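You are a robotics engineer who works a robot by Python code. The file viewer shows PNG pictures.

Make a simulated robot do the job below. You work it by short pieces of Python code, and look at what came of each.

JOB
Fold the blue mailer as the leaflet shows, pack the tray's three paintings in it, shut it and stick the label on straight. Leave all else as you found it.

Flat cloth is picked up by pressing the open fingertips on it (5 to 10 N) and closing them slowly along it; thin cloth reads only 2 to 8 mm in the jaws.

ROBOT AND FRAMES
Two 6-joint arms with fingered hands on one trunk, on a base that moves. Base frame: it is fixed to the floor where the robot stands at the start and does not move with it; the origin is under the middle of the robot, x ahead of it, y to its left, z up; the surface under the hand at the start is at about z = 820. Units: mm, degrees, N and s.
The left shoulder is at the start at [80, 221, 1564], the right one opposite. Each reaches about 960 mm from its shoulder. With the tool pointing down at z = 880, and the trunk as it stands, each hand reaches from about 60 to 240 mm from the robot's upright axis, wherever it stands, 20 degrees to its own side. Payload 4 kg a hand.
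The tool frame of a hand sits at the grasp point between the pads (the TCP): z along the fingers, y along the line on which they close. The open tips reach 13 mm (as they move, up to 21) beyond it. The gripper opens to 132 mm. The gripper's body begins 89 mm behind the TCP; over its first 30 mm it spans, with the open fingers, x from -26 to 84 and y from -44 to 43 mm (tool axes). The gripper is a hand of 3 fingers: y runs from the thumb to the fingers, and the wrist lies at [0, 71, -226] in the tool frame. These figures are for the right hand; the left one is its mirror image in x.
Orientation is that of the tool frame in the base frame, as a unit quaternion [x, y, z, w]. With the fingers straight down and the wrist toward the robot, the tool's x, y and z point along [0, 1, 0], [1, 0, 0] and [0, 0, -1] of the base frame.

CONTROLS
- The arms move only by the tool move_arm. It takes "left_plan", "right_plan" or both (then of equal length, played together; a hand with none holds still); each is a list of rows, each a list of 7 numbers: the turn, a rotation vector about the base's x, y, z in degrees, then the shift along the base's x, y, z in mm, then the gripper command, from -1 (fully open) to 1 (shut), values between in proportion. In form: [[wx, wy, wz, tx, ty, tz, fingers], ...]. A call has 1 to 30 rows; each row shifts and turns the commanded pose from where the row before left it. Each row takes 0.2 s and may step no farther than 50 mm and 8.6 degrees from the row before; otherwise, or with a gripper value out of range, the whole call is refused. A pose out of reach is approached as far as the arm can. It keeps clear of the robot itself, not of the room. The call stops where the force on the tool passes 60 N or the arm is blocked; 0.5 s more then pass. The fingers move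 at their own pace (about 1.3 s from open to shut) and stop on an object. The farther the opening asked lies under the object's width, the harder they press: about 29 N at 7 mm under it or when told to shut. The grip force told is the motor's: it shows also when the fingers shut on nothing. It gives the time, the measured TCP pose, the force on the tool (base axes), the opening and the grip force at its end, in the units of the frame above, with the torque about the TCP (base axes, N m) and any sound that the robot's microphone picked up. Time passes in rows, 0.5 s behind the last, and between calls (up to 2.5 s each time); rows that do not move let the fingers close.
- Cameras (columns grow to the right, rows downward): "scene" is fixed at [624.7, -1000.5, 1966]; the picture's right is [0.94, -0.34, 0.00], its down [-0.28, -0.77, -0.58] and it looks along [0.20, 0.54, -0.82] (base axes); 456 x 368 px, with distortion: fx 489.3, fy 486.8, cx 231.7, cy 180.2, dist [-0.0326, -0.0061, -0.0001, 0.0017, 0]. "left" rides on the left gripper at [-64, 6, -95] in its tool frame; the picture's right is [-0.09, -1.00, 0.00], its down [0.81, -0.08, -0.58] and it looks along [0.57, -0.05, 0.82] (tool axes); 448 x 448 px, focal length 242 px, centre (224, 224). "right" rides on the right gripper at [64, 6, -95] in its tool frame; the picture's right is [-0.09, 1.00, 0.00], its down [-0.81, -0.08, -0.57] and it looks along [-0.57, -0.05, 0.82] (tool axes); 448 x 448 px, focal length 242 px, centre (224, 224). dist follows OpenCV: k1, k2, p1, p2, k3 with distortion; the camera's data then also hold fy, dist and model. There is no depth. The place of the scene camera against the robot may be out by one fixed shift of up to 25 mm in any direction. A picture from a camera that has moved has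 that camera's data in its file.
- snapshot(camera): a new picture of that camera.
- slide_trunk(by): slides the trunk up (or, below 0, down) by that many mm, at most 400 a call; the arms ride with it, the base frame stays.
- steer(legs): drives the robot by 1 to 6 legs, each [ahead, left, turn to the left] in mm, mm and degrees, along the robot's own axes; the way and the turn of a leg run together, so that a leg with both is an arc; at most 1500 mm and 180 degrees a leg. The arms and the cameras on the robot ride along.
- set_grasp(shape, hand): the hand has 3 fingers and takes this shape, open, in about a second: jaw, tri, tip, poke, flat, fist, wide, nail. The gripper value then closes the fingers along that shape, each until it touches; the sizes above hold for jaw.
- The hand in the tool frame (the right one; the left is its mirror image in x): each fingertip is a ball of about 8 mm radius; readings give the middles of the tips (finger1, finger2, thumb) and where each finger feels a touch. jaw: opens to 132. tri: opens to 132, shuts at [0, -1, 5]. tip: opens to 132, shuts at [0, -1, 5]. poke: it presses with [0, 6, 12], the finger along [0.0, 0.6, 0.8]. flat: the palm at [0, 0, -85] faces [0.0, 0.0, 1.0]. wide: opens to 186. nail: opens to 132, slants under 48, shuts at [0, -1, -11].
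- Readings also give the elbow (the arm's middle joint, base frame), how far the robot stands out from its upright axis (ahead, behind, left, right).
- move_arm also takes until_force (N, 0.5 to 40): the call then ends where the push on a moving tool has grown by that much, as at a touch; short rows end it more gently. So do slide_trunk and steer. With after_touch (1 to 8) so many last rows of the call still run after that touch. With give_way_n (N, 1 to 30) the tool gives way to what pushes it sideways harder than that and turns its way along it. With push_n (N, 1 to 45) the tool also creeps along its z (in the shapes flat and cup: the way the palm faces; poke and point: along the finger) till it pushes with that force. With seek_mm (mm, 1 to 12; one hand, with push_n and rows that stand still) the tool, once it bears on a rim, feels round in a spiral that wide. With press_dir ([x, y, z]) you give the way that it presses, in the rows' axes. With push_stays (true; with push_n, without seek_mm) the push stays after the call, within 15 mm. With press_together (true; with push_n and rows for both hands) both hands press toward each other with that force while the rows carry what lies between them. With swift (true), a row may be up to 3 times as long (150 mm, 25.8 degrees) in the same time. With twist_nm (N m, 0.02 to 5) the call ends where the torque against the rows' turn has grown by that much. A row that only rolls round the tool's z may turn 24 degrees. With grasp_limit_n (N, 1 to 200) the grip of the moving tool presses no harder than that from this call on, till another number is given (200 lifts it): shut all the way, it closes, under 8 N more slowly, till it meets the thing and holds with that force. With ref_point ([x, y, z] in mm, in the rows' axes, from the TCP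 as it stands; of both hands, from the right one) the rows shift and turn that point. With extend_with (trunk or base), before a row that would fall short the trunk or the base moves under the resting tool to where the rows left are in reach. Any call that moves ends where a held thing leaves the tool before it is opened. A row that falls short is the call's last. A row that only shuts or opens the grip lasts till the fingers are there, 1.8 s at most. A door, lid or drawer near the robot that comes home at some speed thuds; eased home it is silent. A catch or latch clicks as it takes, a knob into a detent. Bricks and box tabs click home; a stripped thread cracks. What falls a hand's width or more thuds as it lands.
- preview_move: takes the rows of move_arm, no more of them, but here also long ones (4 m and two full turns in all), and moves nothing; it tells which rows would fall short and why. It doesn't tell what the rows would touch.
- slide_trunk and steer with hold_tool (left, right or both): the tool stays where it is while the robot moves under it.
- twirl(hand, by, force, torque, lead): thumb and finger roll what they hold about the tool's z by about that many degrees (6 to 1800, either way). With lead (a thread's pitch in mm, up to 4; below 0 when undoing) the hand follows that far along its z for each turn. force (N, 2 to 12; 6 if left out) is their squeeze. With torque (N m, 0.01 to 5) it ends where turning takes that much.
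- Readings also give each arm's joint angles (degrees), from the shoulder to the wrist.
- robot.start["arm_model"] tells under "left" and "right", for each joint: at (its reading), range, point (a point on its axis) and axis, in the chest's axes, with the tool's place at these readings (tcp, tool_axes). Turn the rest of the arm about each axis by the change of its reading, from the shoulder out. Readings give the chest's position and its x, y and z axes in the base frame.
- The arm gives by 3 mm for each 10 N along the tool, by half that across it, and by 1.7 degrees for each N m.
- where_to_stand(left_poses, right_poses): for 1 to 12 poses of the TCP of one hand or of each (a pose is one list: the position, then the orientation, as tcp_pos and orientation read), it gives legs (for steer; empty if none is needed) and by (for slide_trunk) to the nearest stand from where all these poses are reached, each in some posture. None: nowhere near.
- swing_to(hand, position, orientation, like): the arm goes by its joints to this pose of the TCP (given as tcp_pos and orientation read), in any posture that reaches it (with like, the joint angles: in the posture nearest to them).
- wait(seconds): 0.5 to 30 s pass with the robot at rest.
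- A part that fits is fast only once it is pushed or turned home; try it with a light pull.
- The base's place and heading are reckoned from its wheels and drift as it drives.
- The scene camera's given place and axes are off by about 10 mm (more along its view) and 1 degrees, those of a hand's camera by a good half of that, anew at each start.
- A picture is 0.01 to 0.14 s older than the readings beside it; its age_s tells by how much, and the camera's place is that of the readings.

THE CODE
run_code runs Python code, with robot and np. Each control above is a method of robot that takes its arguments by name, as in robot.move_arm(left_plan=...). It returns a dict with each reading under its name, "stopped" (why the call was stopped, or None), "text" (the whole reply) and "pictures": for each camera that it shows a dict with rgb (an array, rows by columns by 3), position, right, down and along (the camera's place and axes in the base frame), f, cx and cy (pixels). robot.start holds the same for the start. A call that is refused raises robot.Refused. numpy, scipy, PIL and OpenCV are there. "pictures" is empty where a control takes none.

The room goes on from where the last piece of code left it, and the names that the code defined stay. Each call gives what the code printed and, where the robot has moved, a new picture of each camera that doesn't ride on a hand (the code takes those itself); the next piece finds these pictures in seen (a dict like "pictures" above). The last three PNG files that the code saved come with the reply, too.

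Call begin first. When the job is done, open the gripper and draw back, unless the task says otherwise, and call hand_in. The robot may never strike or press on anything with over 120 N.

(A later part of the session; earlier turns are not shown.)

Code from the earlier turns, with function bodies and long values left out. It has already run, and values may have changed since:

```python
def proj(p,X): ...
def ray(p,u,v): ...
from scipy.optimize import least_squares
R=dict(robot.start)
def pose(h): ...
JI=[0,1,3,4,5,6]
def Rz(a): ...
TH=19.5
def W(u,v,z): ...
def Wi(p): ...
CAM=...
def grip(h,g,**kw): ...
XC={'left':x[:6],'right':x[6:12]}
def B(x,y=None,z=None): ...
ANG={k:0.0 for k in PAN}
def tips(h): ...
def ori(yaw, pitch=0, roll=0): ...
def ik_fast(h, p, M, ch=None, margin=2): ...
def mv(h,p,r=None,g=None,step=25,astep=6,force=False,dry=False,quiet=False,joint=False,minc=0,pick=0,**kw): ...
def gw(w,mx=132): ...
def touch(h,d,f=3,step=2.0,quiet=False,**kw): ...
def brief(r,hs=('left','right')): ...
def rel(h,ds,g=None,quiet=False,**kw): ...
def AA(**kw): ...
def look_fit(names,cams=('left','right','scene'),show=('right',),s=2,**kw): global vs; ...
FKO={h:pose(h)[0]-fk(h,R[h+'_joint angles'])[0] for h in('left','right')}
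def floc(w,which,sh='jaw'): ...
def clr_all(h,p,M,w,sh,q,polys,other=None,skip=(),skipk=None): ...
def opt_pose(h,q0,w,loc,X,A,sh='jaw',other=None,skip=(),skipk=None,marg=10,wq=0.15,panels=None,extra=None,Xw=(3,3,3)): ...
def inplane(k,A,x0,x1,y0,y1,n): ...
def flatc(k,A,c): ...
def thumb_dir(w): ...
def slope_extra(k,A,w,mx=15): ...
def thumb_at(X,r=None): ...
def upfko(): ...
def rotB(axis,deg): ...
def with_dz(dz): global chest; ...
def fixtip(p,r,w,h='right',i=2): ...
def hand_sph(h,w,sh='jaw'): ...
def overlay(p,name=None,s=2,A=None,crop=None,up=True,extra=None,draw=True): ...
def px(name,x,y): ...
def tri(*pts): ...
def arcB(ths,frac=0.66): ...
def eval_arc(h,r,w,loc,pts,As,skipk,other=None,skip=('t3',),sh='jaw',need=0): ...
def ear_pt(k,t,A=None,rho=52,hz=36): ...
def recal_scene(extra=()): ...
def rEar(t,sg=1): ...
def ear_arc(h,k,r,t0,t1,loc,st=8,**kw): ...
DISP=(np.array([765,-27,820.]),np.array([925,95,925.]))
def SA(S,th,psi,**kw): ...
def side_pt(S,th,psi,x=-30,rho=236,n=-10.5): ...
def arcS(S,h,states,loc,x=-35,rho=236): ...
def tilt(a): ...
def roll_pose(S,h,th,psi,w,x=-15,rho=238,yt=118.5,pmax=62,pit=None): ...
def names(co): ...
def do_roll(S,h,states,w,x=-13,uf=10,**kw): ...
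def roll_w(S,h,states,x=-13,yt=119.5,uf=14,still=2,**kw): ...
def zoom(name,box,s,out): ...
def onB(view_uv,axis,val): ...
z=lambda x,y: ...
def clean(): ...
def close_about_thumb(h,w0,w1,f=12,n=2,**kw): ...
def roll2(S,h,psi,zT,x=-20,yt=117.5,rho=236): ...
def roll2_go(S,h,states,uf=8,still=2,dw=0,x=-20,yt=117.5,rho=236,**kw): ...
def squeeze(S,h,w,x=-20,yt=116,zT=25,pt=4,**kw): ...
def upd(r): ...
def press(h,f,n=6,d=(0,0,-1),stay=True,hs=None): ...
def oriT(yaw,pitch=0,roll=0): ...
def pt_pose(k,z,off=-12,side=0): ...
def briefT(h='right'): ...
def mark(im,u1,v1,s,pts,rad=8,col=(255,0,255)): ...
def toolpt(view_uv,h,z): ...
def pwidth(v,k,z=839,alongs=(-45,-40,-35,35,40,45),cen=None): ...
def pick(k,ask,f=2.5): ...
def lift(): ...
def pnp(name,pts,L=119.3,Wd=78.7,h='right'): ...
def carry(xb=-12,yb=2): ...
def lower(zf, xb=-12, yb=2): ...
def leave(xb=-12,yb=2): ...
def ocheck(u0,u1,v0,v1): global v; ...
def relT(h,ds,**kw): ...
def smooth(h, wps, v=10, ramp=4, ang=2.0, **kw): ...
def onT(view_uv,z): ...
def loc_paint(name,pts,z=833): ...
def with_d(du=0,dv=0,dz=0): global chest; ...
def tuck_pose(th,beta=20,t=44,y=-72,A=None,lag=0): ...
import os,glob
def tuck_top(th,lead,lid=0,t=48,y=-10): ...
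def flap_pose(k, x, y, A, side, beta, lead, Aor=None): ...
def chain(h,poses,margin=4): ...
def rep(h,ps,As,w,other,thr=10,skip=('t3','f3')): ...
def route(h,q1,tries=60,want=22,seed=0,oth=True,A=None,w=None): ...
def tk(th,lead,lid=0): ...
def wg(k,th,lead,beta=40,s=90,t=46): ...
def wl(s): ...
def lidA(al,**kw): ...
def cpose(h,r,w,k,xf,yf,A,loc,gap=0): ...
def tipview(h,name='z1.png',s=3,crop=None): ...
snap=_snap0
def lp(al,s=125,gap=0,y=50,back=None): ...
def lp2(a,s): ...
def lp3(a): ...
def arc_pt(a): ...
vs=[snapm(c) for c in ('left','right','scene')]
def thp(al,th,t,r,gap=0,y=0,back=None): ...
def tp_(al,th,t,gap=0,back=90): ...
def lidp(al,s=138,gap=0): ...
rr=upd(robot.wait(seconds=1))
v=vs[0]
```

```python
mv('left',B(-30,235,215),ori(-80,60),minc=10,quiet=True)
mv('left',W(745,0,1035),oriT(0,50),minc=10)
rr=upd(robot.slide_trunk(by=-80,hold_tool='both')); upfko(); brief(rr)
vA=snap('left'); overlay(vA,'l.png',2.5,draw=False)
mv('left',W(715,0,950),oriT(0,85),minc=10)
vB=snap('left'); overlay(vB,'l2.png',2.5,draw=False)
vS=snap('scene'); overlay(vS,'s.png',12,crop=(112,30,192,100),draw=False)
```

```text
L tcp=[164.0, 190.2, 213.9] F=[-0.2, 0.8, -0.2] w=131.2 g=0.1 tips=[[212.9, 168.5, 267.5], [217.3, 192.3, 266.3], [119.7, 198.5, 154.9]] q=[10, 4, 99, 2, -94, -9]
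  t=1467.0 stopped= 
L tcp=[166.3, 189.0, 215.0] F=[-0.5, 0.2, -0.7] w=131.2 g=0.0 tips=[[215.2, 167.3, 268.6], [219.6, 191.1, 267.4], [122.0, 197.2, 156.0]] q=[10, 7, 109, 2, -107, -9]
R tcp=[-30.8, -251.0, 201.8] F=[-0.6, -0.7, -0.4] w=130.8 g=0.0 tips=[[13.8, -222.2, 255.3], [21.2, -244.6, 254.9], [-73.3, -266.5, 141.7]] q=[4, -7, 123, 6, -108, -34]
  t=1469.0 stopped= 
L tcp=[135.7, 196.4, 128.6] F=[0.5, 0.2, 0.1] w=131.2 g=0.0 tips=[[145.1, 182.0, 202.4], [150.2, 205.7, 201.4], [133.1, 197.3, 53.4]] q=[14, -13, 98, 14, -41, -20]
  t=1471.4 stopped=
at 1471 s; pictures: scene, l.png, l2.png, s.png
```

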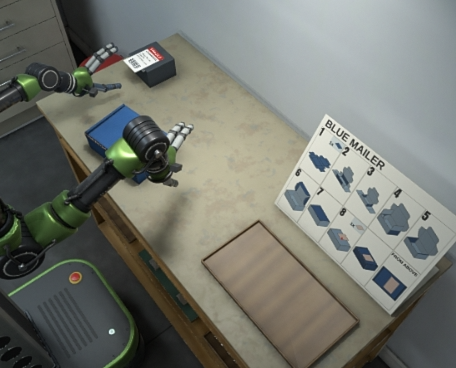

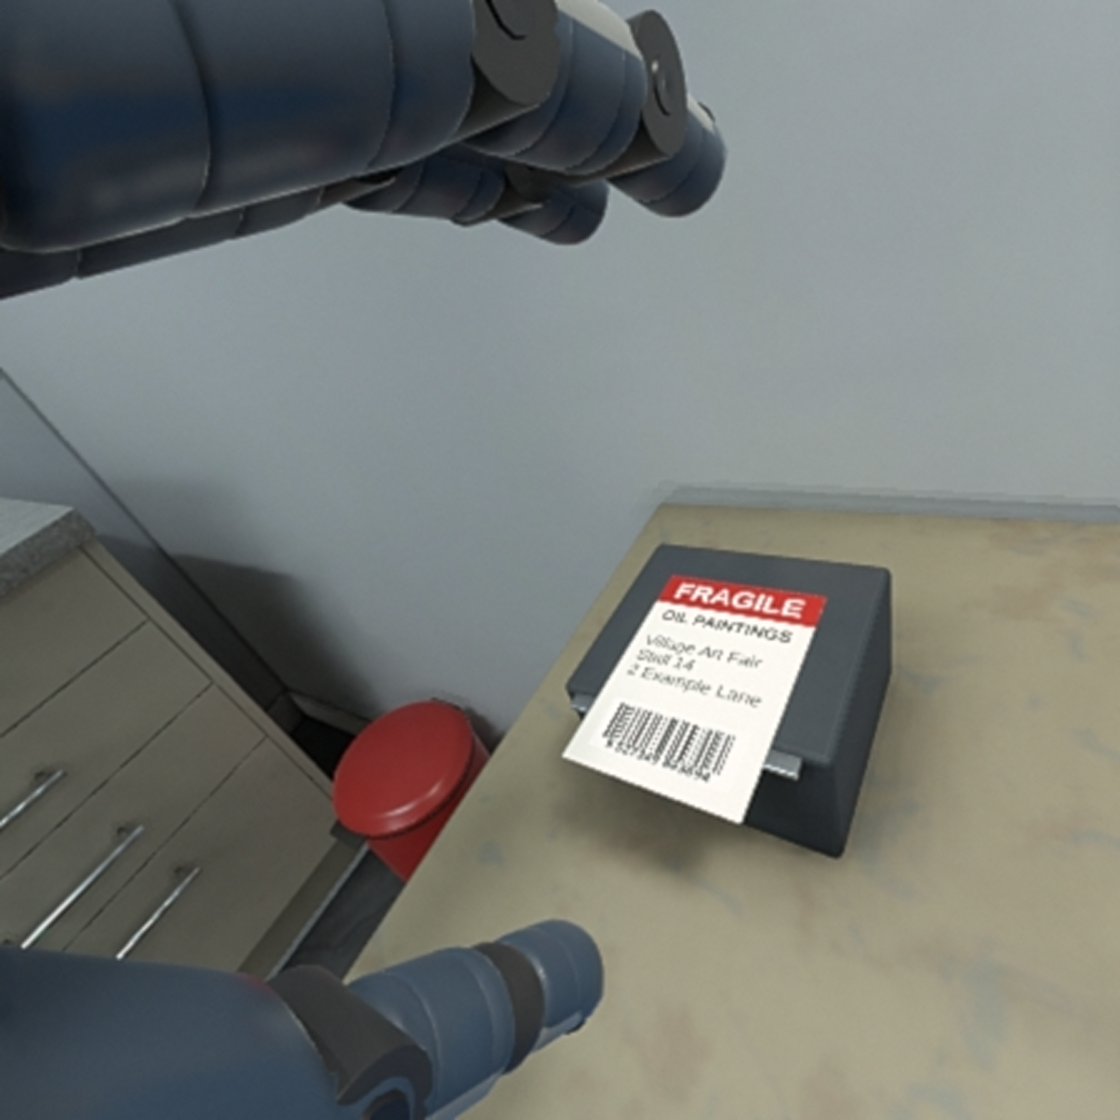

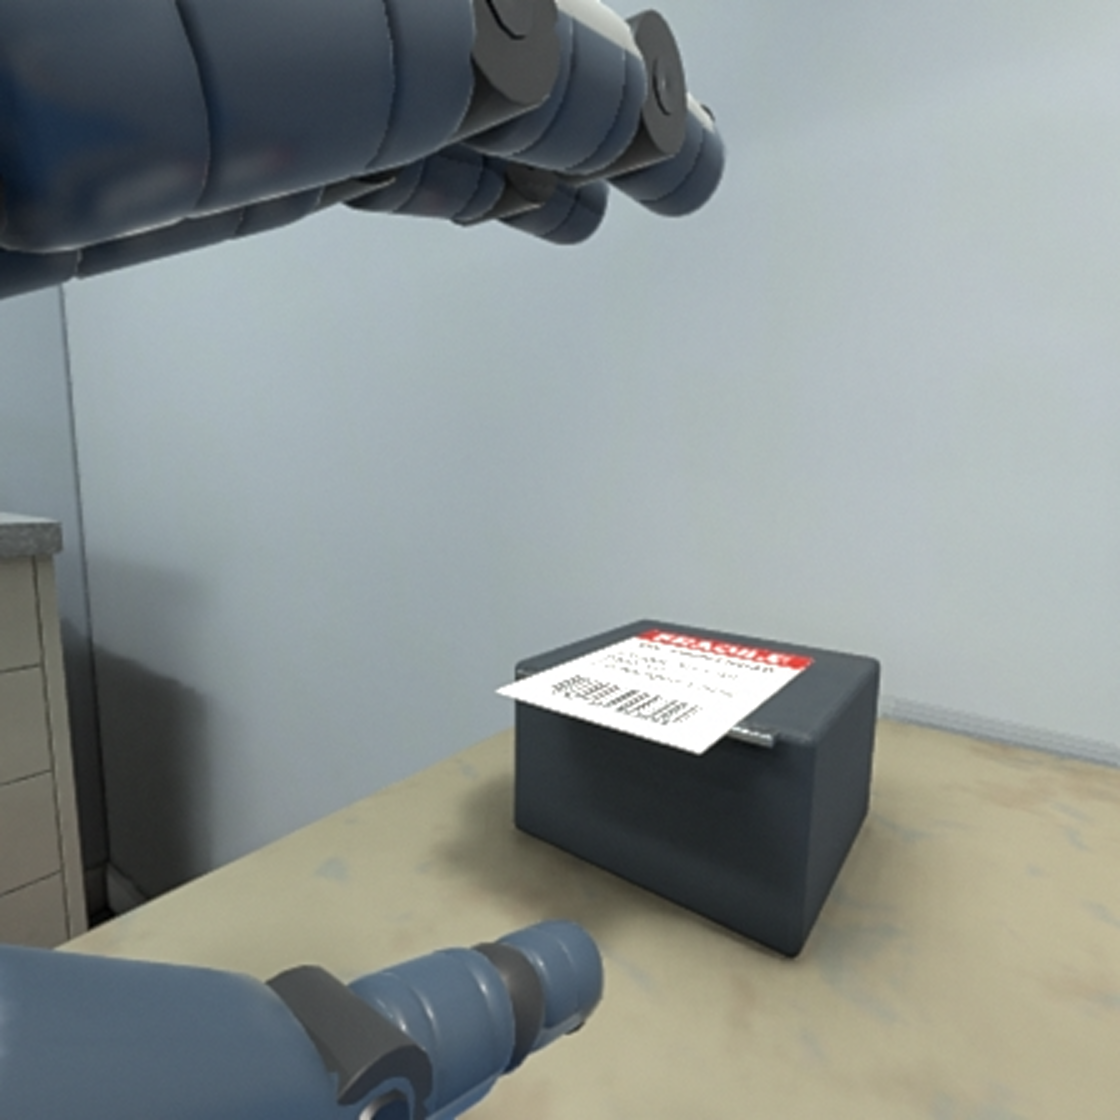

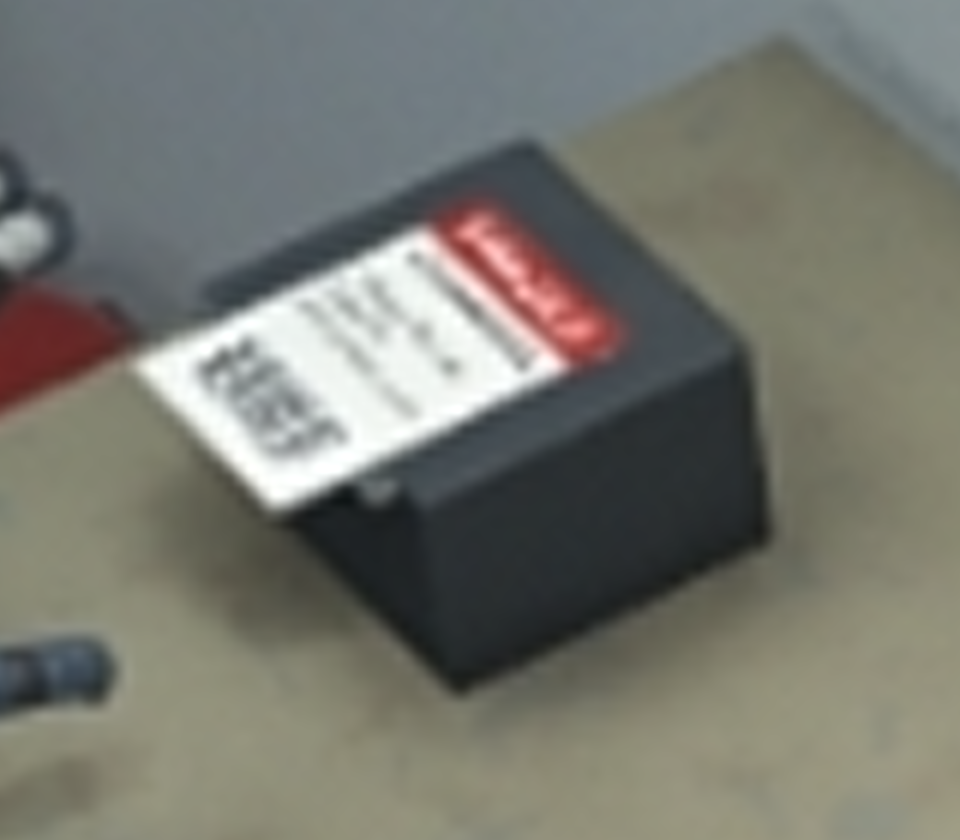

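```python
pts={'NL':((562,756),(496,691),(128,364)),'NR':((741,824),(700,754),(276,515)),'FL':((671,575),(650,629),(478,194)),'FR':((826,596),(815,657),(628,338)),
 'dFRtop':((890,568),(879,659),(745,338)),'dNRtop':((836,766),(815,745),(425,515)),'dNRbot':((842,857),(796,958),(460,692)),'bar':((797,776),(773,744),(375,500))}
LC={}
for k,(a,b,c) in pts.items():
    X=tri(px('l.png',*a),px('l2.png',*b)); X2=tri(px('l.png',*a),px('l2.png',*b),px('s.png',*c)); LC[k]=Wi(X2); print(k,Wi(X).round(1),Wi(X2).round(1))
for z in (903,906,909):
    Q={k:onT(px('l.png',*pts[k][0]),z) for k in ('NL','NR','FL','FR')}
    print(z,{k:v[:2].round(1).tolist() for k,v in Q.items()},np.linalg.norm(Q['NL']-Q['NR']).round(1),np.linalg.norm(Q['FL']-Q['FR']).round(1),np.linalg.norm(Q['NL']-Q['FL']).round(1),np.linalg.norm(Q['NR']-Q['FR']).round(1))
```

```text
NL [777.5  73.2 897.7] [775.1  72.7 900.8]
NR [775.4  -2.  897.5] [774.1  -2.1 899.3]
FL [890.3  71.9 898.1] [889.9  73.  900.2]
FR [887.5  -5.  899.2] [888.   -4.2 900.4]
dFRtop [913.1 -25.8 896.3] [913.4 -24.6 898.4]
dNRtop [808.5 -24.3 894.4] [807.3 -24.2 896.1]
dNRbot [809.7 -23.1 824.3] [808.  -23.1 828. ]
bar [800.2 -13.9 894.9] [798.4 -13.8 897.7]
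903 {'NL': [775.2, 69.4], 'NR': [773.0, -4.1], 'FL': [885.4, 67.7], 'FR': [883.7, -6.3]} 73.5 74.0 110.3 110.7
906 {'NL': [773.8, 67.4], 'NR': [771.6, -5.0], 'FL': [882.4, 65.7], 'FR': [880.6, -7.2]} 72.4 72.9 108.6 109.0
909 {'NL': [772.4, 65.4], 'NR': [770.3, -5.9], 'FL': [879.3, 63.7], 'FR': [877.6, -8.0]} 71.3 71.8 107.0 107.4
at 1471 s; pictures: none, as the robot has not moved
```

```python
DISP=(np.array([799.,-27,820]),np.array([916.,96,900]))
rL=oriT(-1.1,90)
grip('left',gw(40))
mv('left',W(745,35.5,905),rL,minc=8,step=15)
vC=tipview('left'); overlay(vC,'l.png',2.5,draw=False)
print(Wi(pose('left')[0]).round(1), Wi(tips('left')).round(1), pose('left')[1].inv().apply(vC['position']-pose('left')[0]).round(1))
```

```text
L tcp=[176.0, 223.6, 84.9] F=[-0.3, 0.3, 0.5] w=39.0 g=0.2 tips=[[178.8, 210.6, 113.0], [182.9, 234.0, 113.3], [179.9, 222.2, 56.4]] q=[20, -5, 79, 33, -30, -42]
  t=1475.5 stopped= 
[748.5  35.  904.9] [[753.6  22.7 933. ]
 [753.4  46.4 933.3]
 [752.5  34.3 876.4]] [-60.9  13.2 -90.5]
at 1476 s; pictures: scene, z1.png, l.png
```

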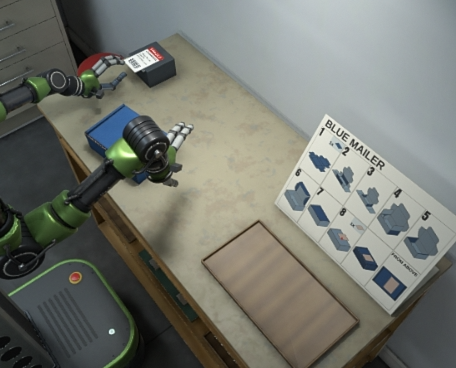

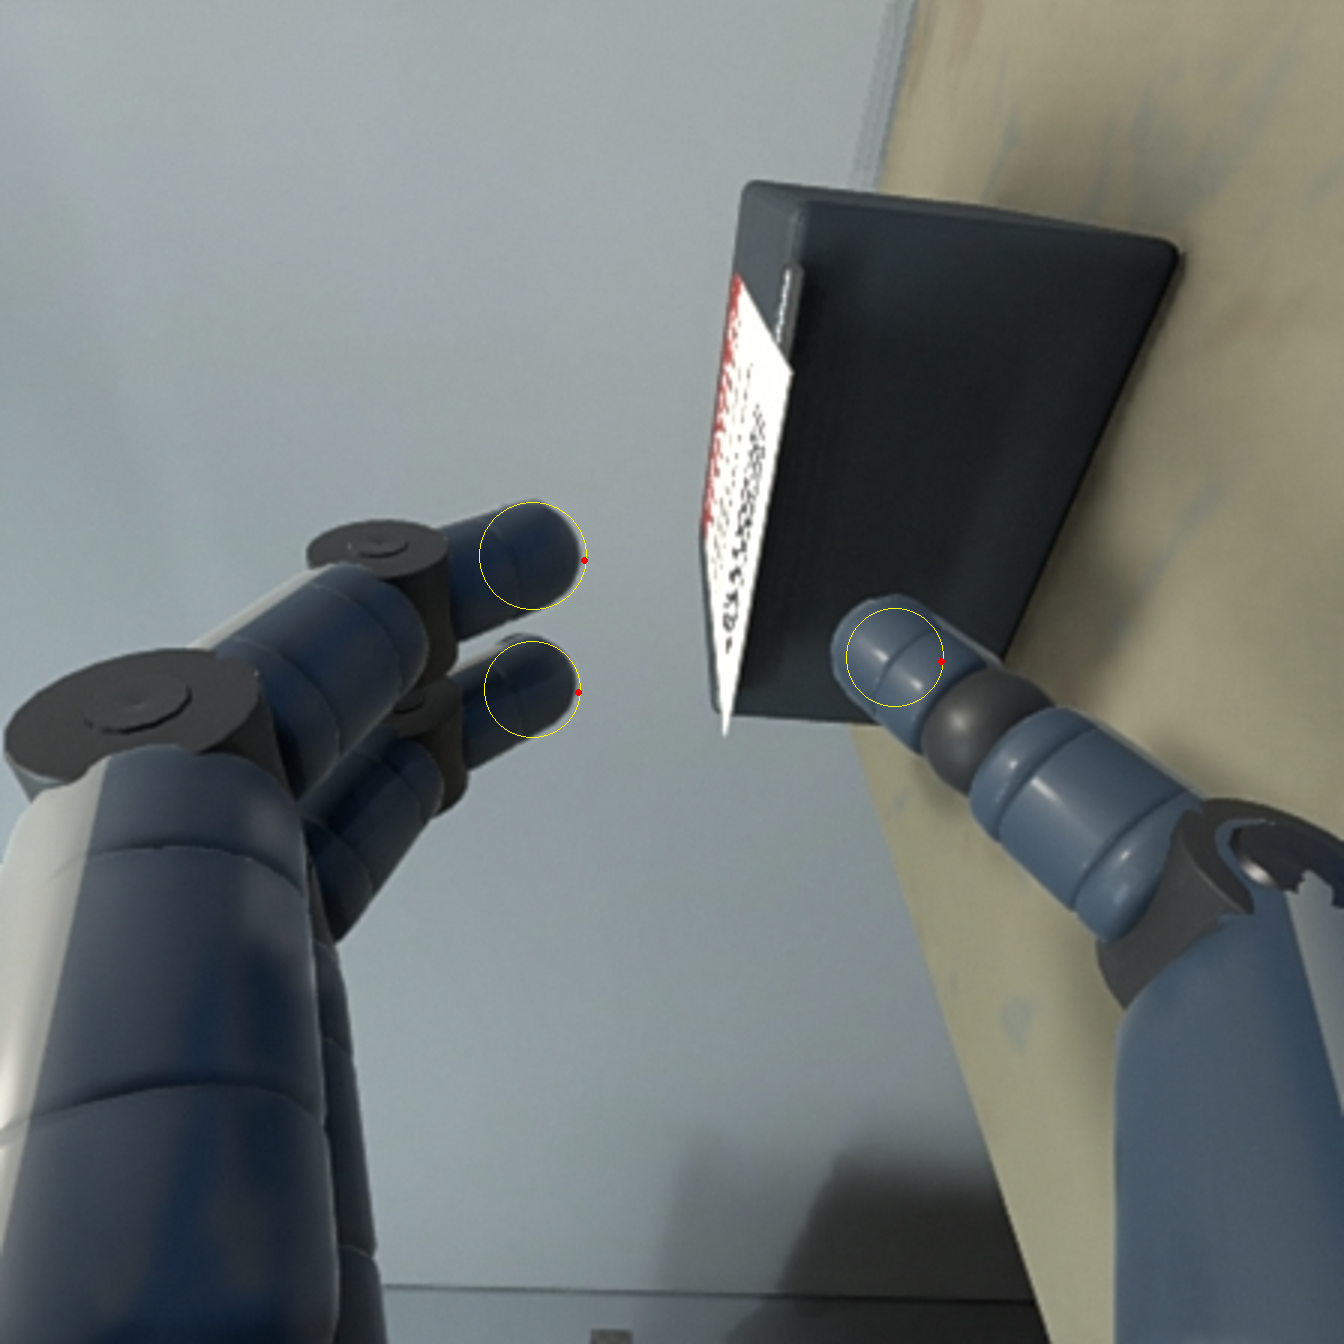

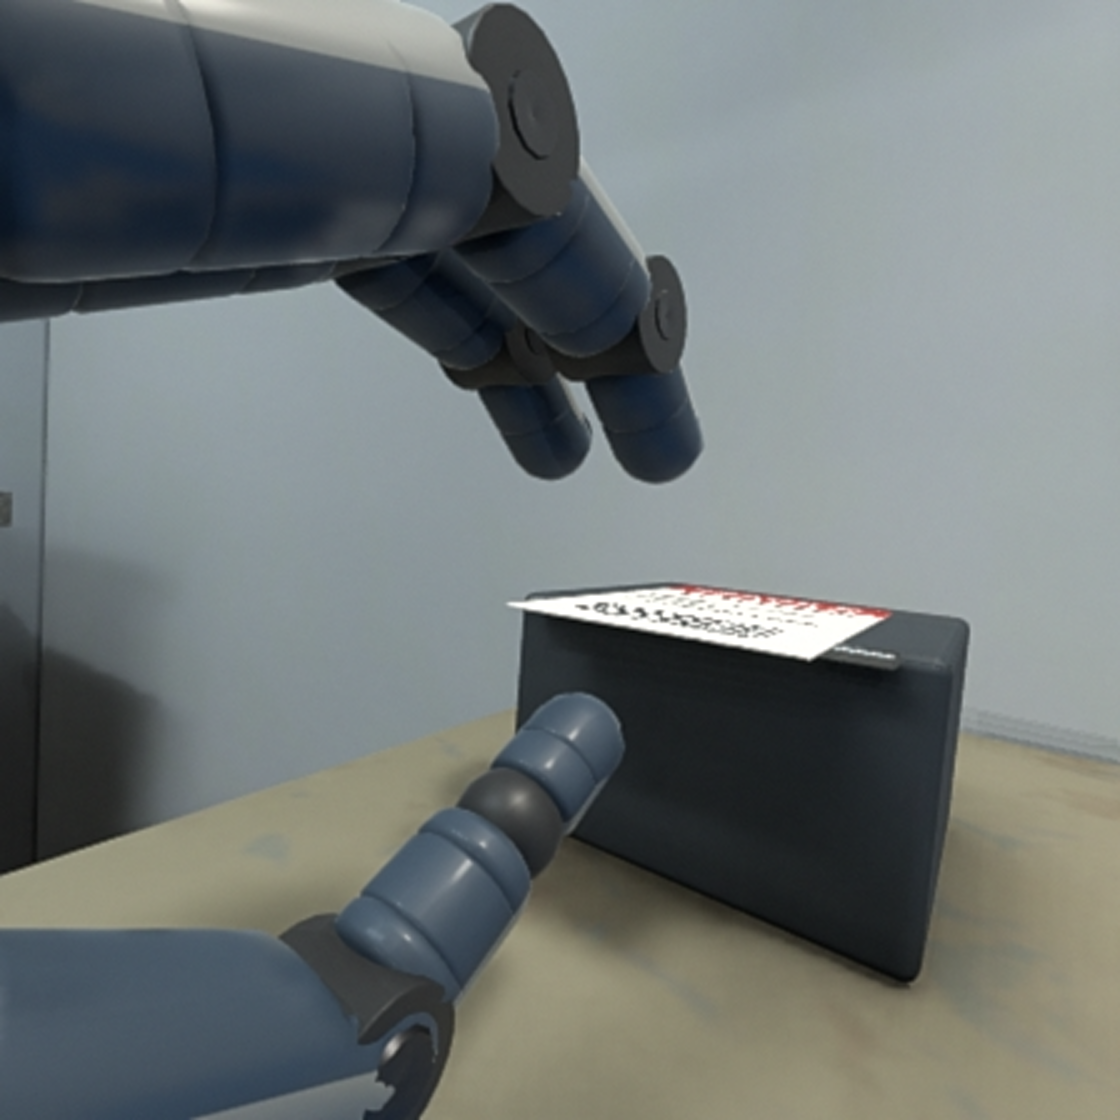

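```python
def onTv(view_uv,axis,val):
    p,uv=view_uv; o=Wi(p['position']); d=Rz(TH).inv().apply(ray(p,*uv)); return o+d*(val-o[axis])/d[axis]
print(onTv(px('l.png',508,603),1,73).round(1),onTv(px('l.png',811,660),1,-2.3).round(1),onTv(px('l.png',892,611),1,-4.5).round(1),onTv(px('l.png',899,662),1,-13.8).round(1),onTv(px('l.png',912,984),1,-24).round(1))
print(onTv(px('l.png',508,603),0,776).round(1),onTv(px('l.png',811,660),0,774.5).round(1))
```

```text
[778.5  73.  896.6] [772.7  -2.3 896.9] [884.4  -4.5 897.7] [804.6 -13.8 894.1] [685.  -24.  900.4]
[776.   71.  897.1] [774.5  -2.  896.6]
at 1476 s; pictures: none, as the robot has not moved
```

```python
rr=relT('left',[[5,-0.3,-2]]*3+[[3.8,0,0]]*5+[[0,0,0]],until_force=3)
vC=tipview('left'); overlay(vC,'l.png',2.5,draw=False)
print(Wi(pose('left')[0]).round(1), Wi(tips('left')).round(1), pose('left')[1].inv().apply(vC['position']-pose('left')[0]).round(1))
vS=snap('scene'); overlay(vS,'s.png',12,crop=(92,30,182,100),draw=False)
```

```text
L tcp=[206.0, 218.0, 80.1] F=[0.3, -0.1, -0.3] w=39.0 g=0.1 tips=[[208.8, 204.9, 108.2], [213.0, 228.3, 108.5], [209.7, 216.7, 51.6]] q=[18, 0, 72, 32, -28, -41]
  t=1477.8 stopped= 
[779.   35.  900.1] [[784.2  22.7 928.2]
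 [783.9  46.4 928.5]
 [782.9  34.4 871.6]] [-61.2  12.4 -88.7]
at 1478 s; pictures: scene, z1.png, l.png, s.png
```

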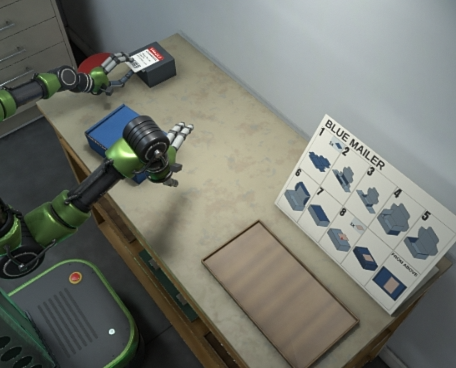

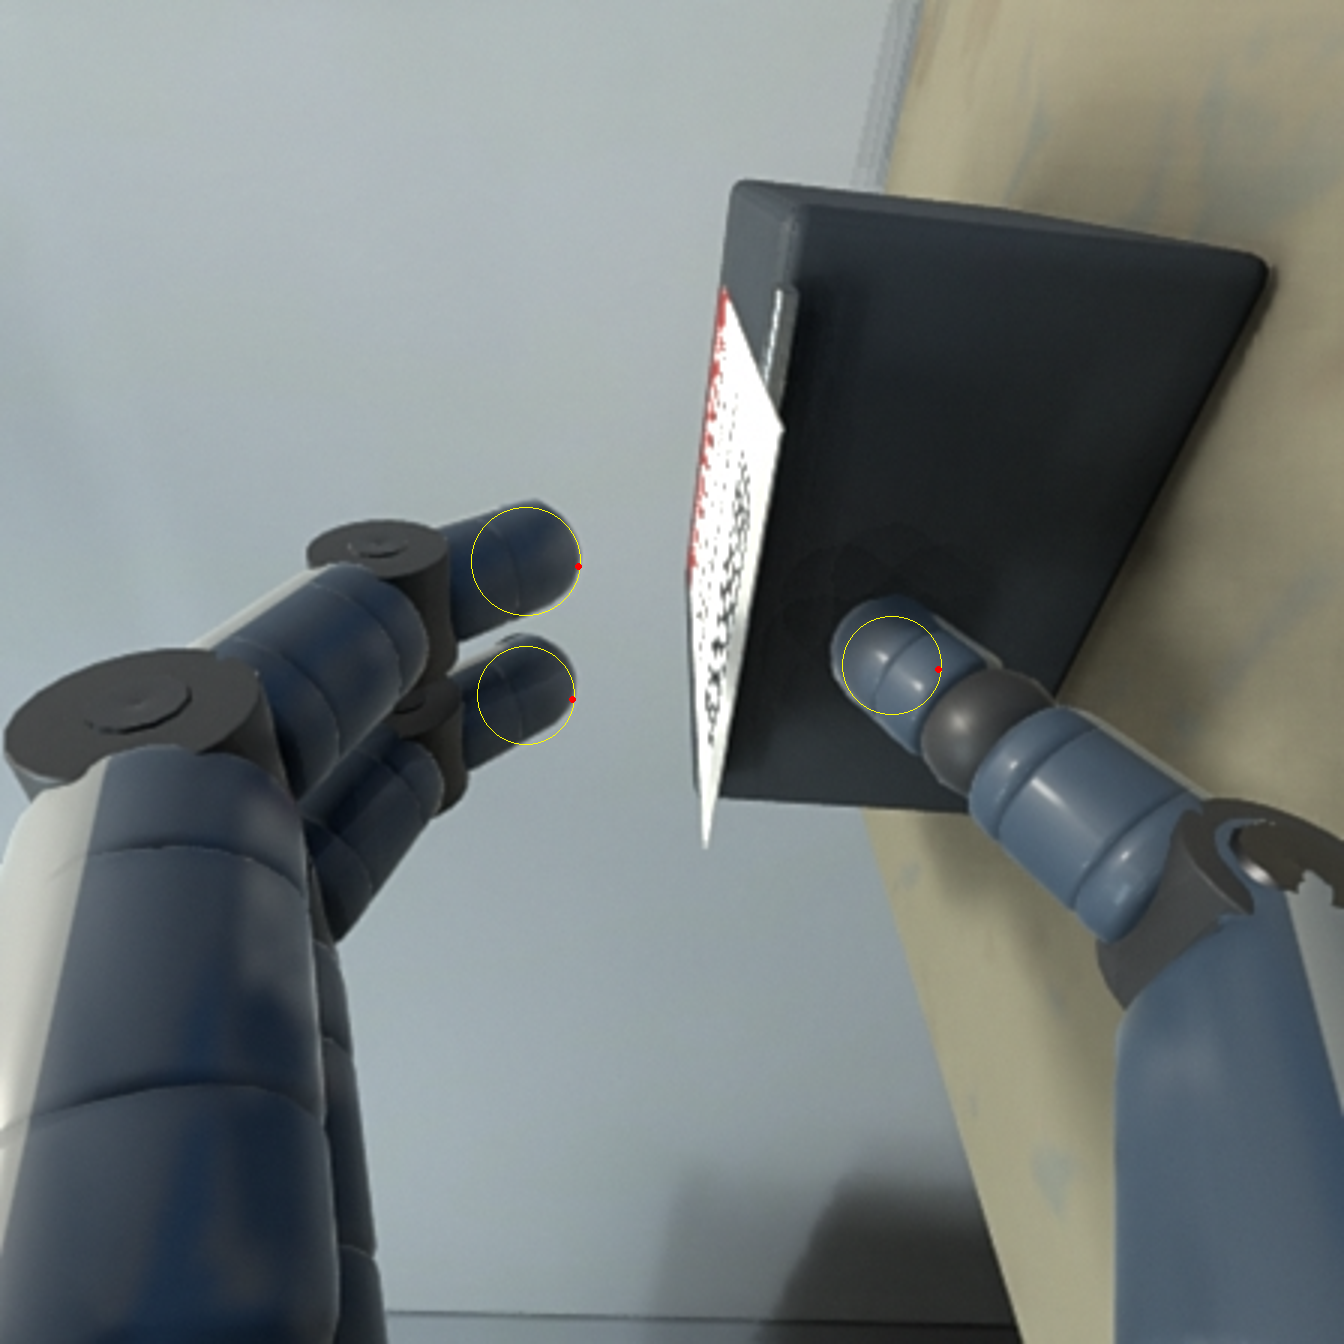

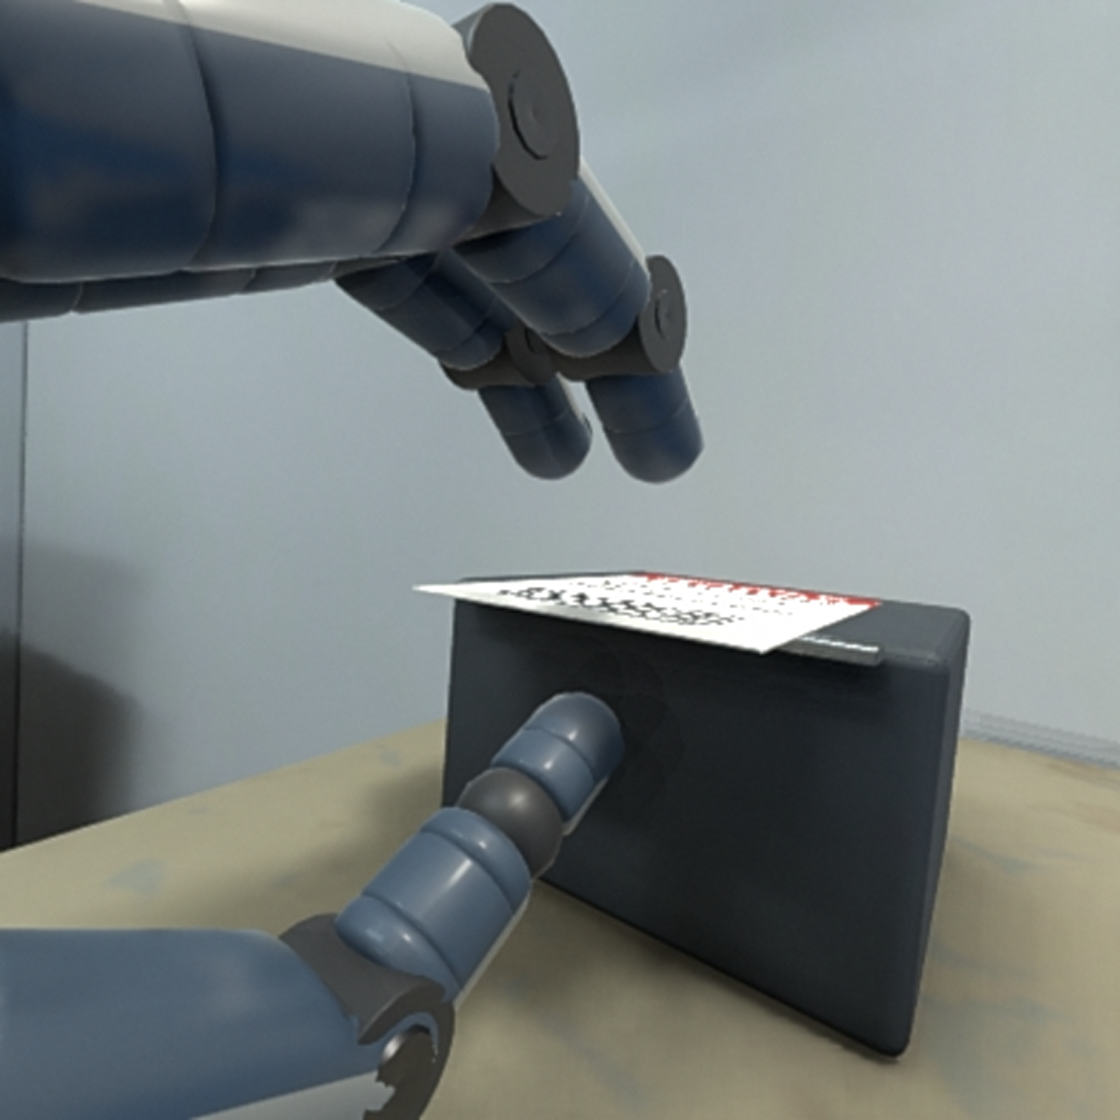

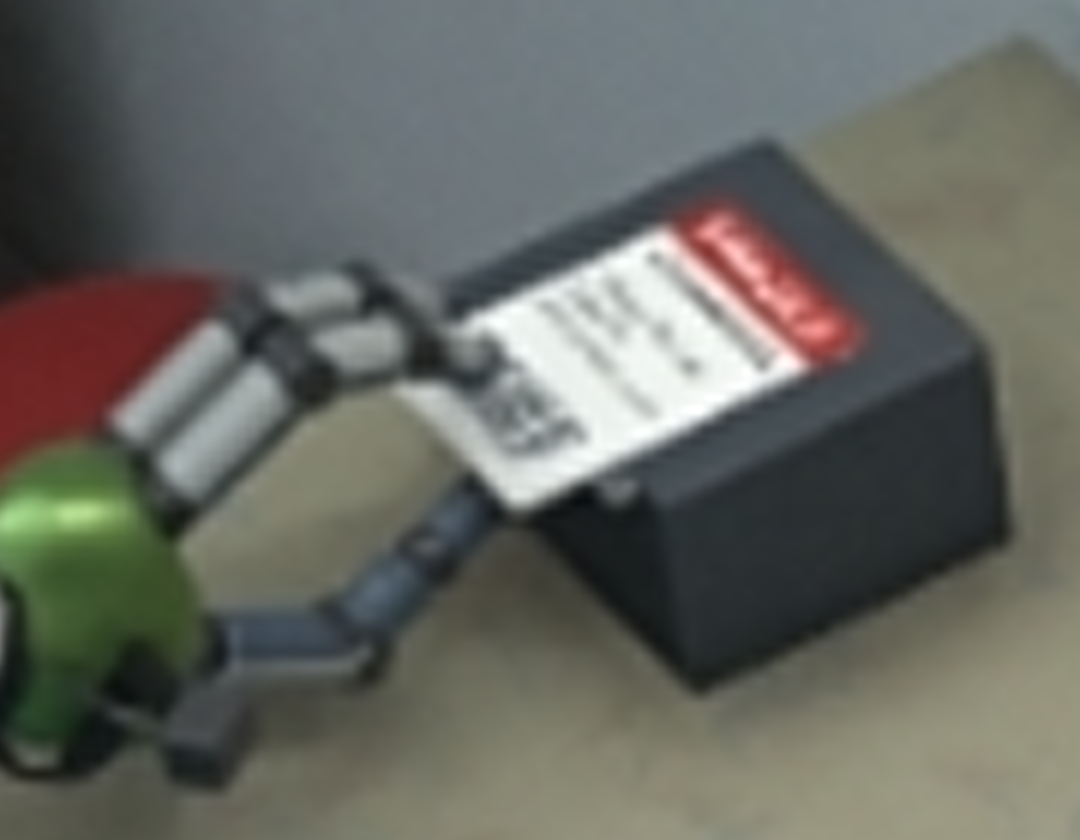

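```python
A_=onTv(px('l.png',413,588),1,73); B_=onTv(px('l.png',764,653),1,-2.3)
print(A_.round(1),B_.round(1),onTv(px('l.png',881,602),1,-4.5).round(1),onTv(px('l.png',878,658),1,-13.8).round(1))
# solve near edge from its known width and direction
def edge_fit(a,b,Wd=75.5,ang=-1.1):
    oa=px('l.png',*a); ob=px('l.png',*b); e=np.array([-np.sin(np.radians(ang)),np.cos(np.radians(ang)),0])*Wd/2
    f=lambda x:np.r_[proj(oa[0],W(*(x+e)))-oa[1],proj(ob[0],W(*(x-e)))-ob[1]]
    s=least_squares(f,[776,35,897.]); return s.x,s.fun
x,res=edge_fit((413,588),(764,653)); print(x.round(1),res.round(1))
p_,r_=pose('left'); cam_t=CAM['left']['p']+CAM['left']['M']@XC['left'][:3]
print('edge centre in tool frame',(r_.inv().apply(W(*x)-vC['position'])+cam_t).round(1),cam_t.round(1))
```

```text
[778.3  73.  896.2] [773.9  -2.3 896.8] [884.4  -4.5 897.3] [798.2 -13.8 894.9]
[778.7  36.5 896. ] [-0.1 -0.   0.   0. ]
edge centre in tool frame [ 0.4 -4.5 -2.2] [-62.3  11.9 -90.7]
at 1478 s; pictures: none, as the robot has not moved
```

```python
rr=relT('left',[[1.5,0,-1.6]]*2+[[0,0,0]],until_force=3)
for w in (26,14,6):
    clean(); rr=grip('left',gw(w)); brief(rr,['left'])
vC=snap('left'); overlay(vC,'l.png',2.5,draw=False)
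```

```text
L tcp=[208.6, 216.8, 75.7] F=[0.5, 0.1, -0.1] w=39.0 g=0.0 tips=[[211.4, 203.7, 103.8], [215.7, 227.1, 104.1], [212.4, 215.4, 47.2]] q=[18, 1, 71, 32, -27, -42]
  t=1478.6 stopped= 
L tcp=[208.9, 216.9, 75.8] F=[-0.0, -0.1, -0.1] w=24.8 g=0.1 tips=[[210.9, 203.9, 96.4], [216.2, 227.2, 95.8], [213.1, 216.0, 55.0]] q=[18, 1, 71, 32, -27, -42]
  t=1479.9 stopped= 
L tcp=[208.9, 216.9, 75.8] F=[-0.4, -0.2, -0.1] w=14.6 g=0.1 tips=[[212.1, 204.6, 91.4], [216.2, 228.2, 91.5], [213.1, 215.8, 59.8]] q=[18, 1, 71, 32, -27, -42]
  t=1480.8 stopped= 
L tcp=[208.9, 216.9, 75.8] F=[0.1, 0.1, -0.3] w=6.6 g=8.3 tips=[[209.0, 205.0, 82.2], [214.2, 227.3, 83.0], [210.3, 216.4, 70.4]] q=[18, 1, 71, 32, -27, -42] touch=[[209.1, 204.2, 76.7], [214.7, 228.0, 77.0], [210.3, 215.7, 76.3]]
  t=1482.3 stopped=
at 1482 s; pictures: scene, l.png
```

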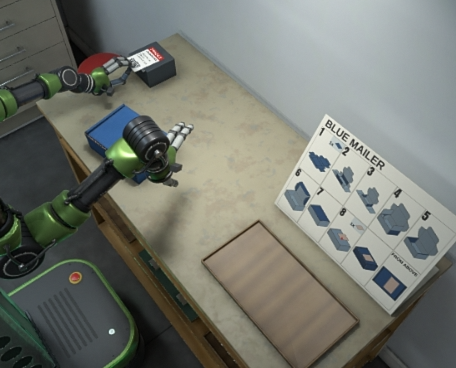

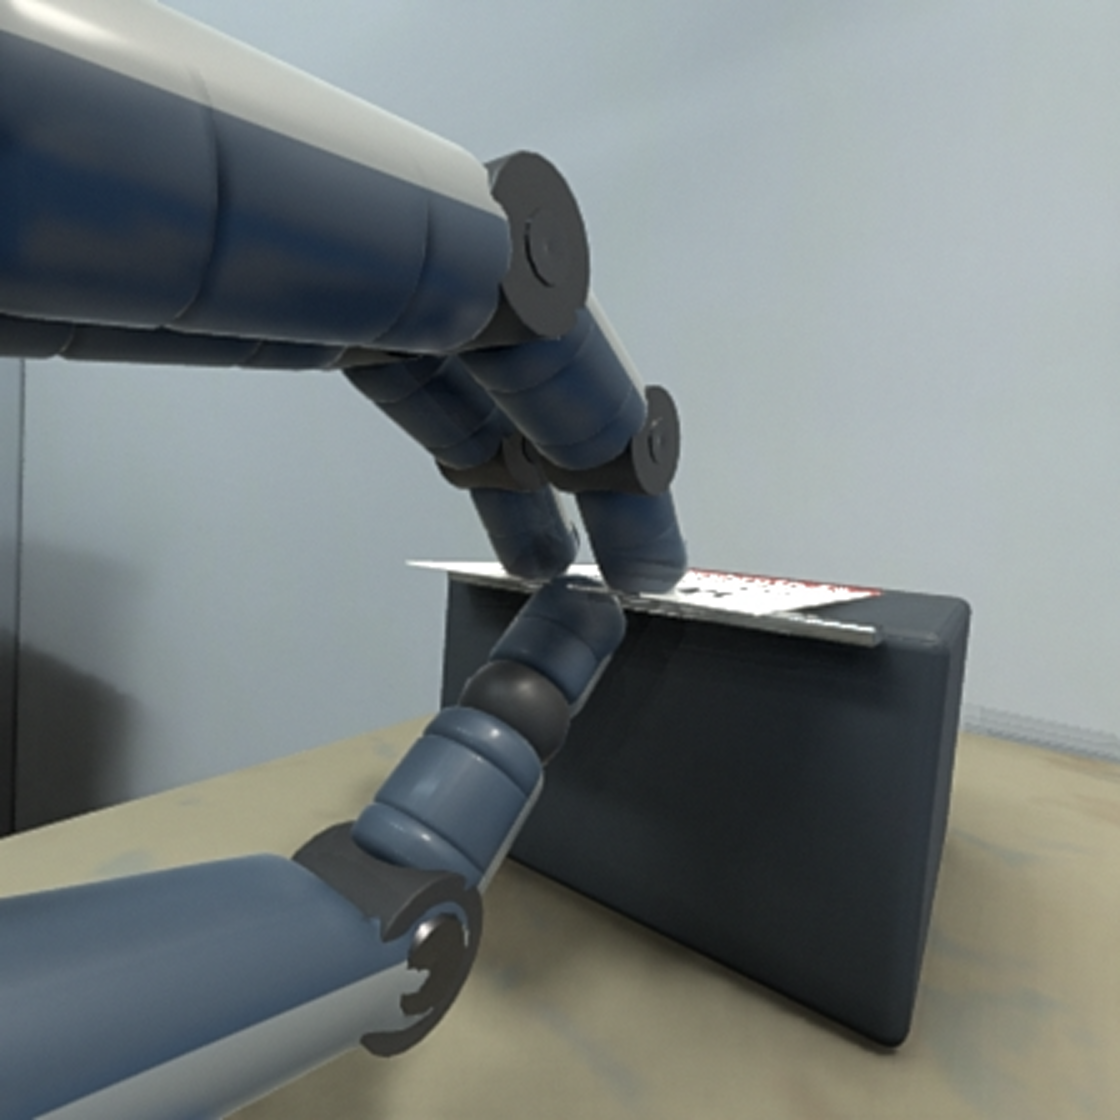

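```python
overlay(vC,'z1.png',8,crop=(170,60,300,320),draw=False)
x,res=edge_fit((405,563),(775,612)); print(x.round(1),res.round(1))
p_,r_=pose('left')
print('edge centre in tool frame',(r_.inv().apply(W(*x)-vC['position'])+cam_t).round(1)); print(R['left_fingertips'],R['left_touch'])
vS=snap('scene'); overlay(vS,'s.png',12,crop=(92,30,182,100),draw=False)
```

```text
[775.3  35.7 898.7] [-1.  -0.2  0.7  0.1]
edge centre in tool frame [-1.6  2.  -6.8]
[[-11.7, 6.4, 2.5], [11.2, 7.2, 3.0], [-0.2, -5.4, 1.4]] [[-12.4, 0.9, 2.8], [12.0, 1.2, 3.4], [-0.9, 0.5, 1.6]]
at 1482 s; pictures: s.png
```

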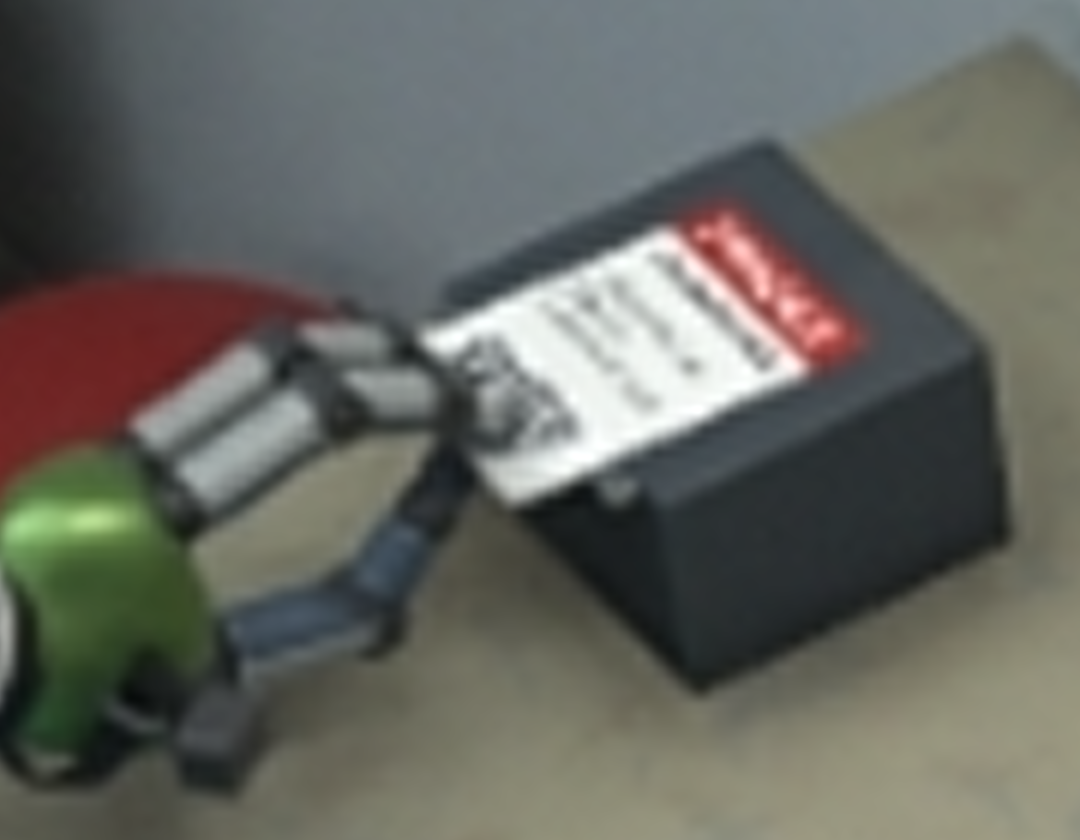

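```python
def lv(n1='l.png'):
    global vC,vS
    vC=snap('left'); overlay(vC,n1,2.5,draw=False); vS=snap('scene'); overlay(vS,'s.png',9,crop=(72,20,192,120),draw=False)
clean(); rr=relT('left',[[0,0,2]]*5+[[0,0,0]]*3,until_force=5); lv()
```

```text
L tcp=[209.9, 216.1, 83.3] F=[-0.1, -0.2, 0.4] w=7.7 g=0.0 tips=[[212.0, 203.0, 94.0], [217.4, 226.8, 94.8], [213.6, 215.1, 71.1]] q=[18, 0, 73, 31, -28, -40]
  t=1483.8 stopped=stopped in row 6 (left hand): the held thing left the tool; the commanded pose is now the
at 1484 s; pictures: scene, l.png, s.png
```

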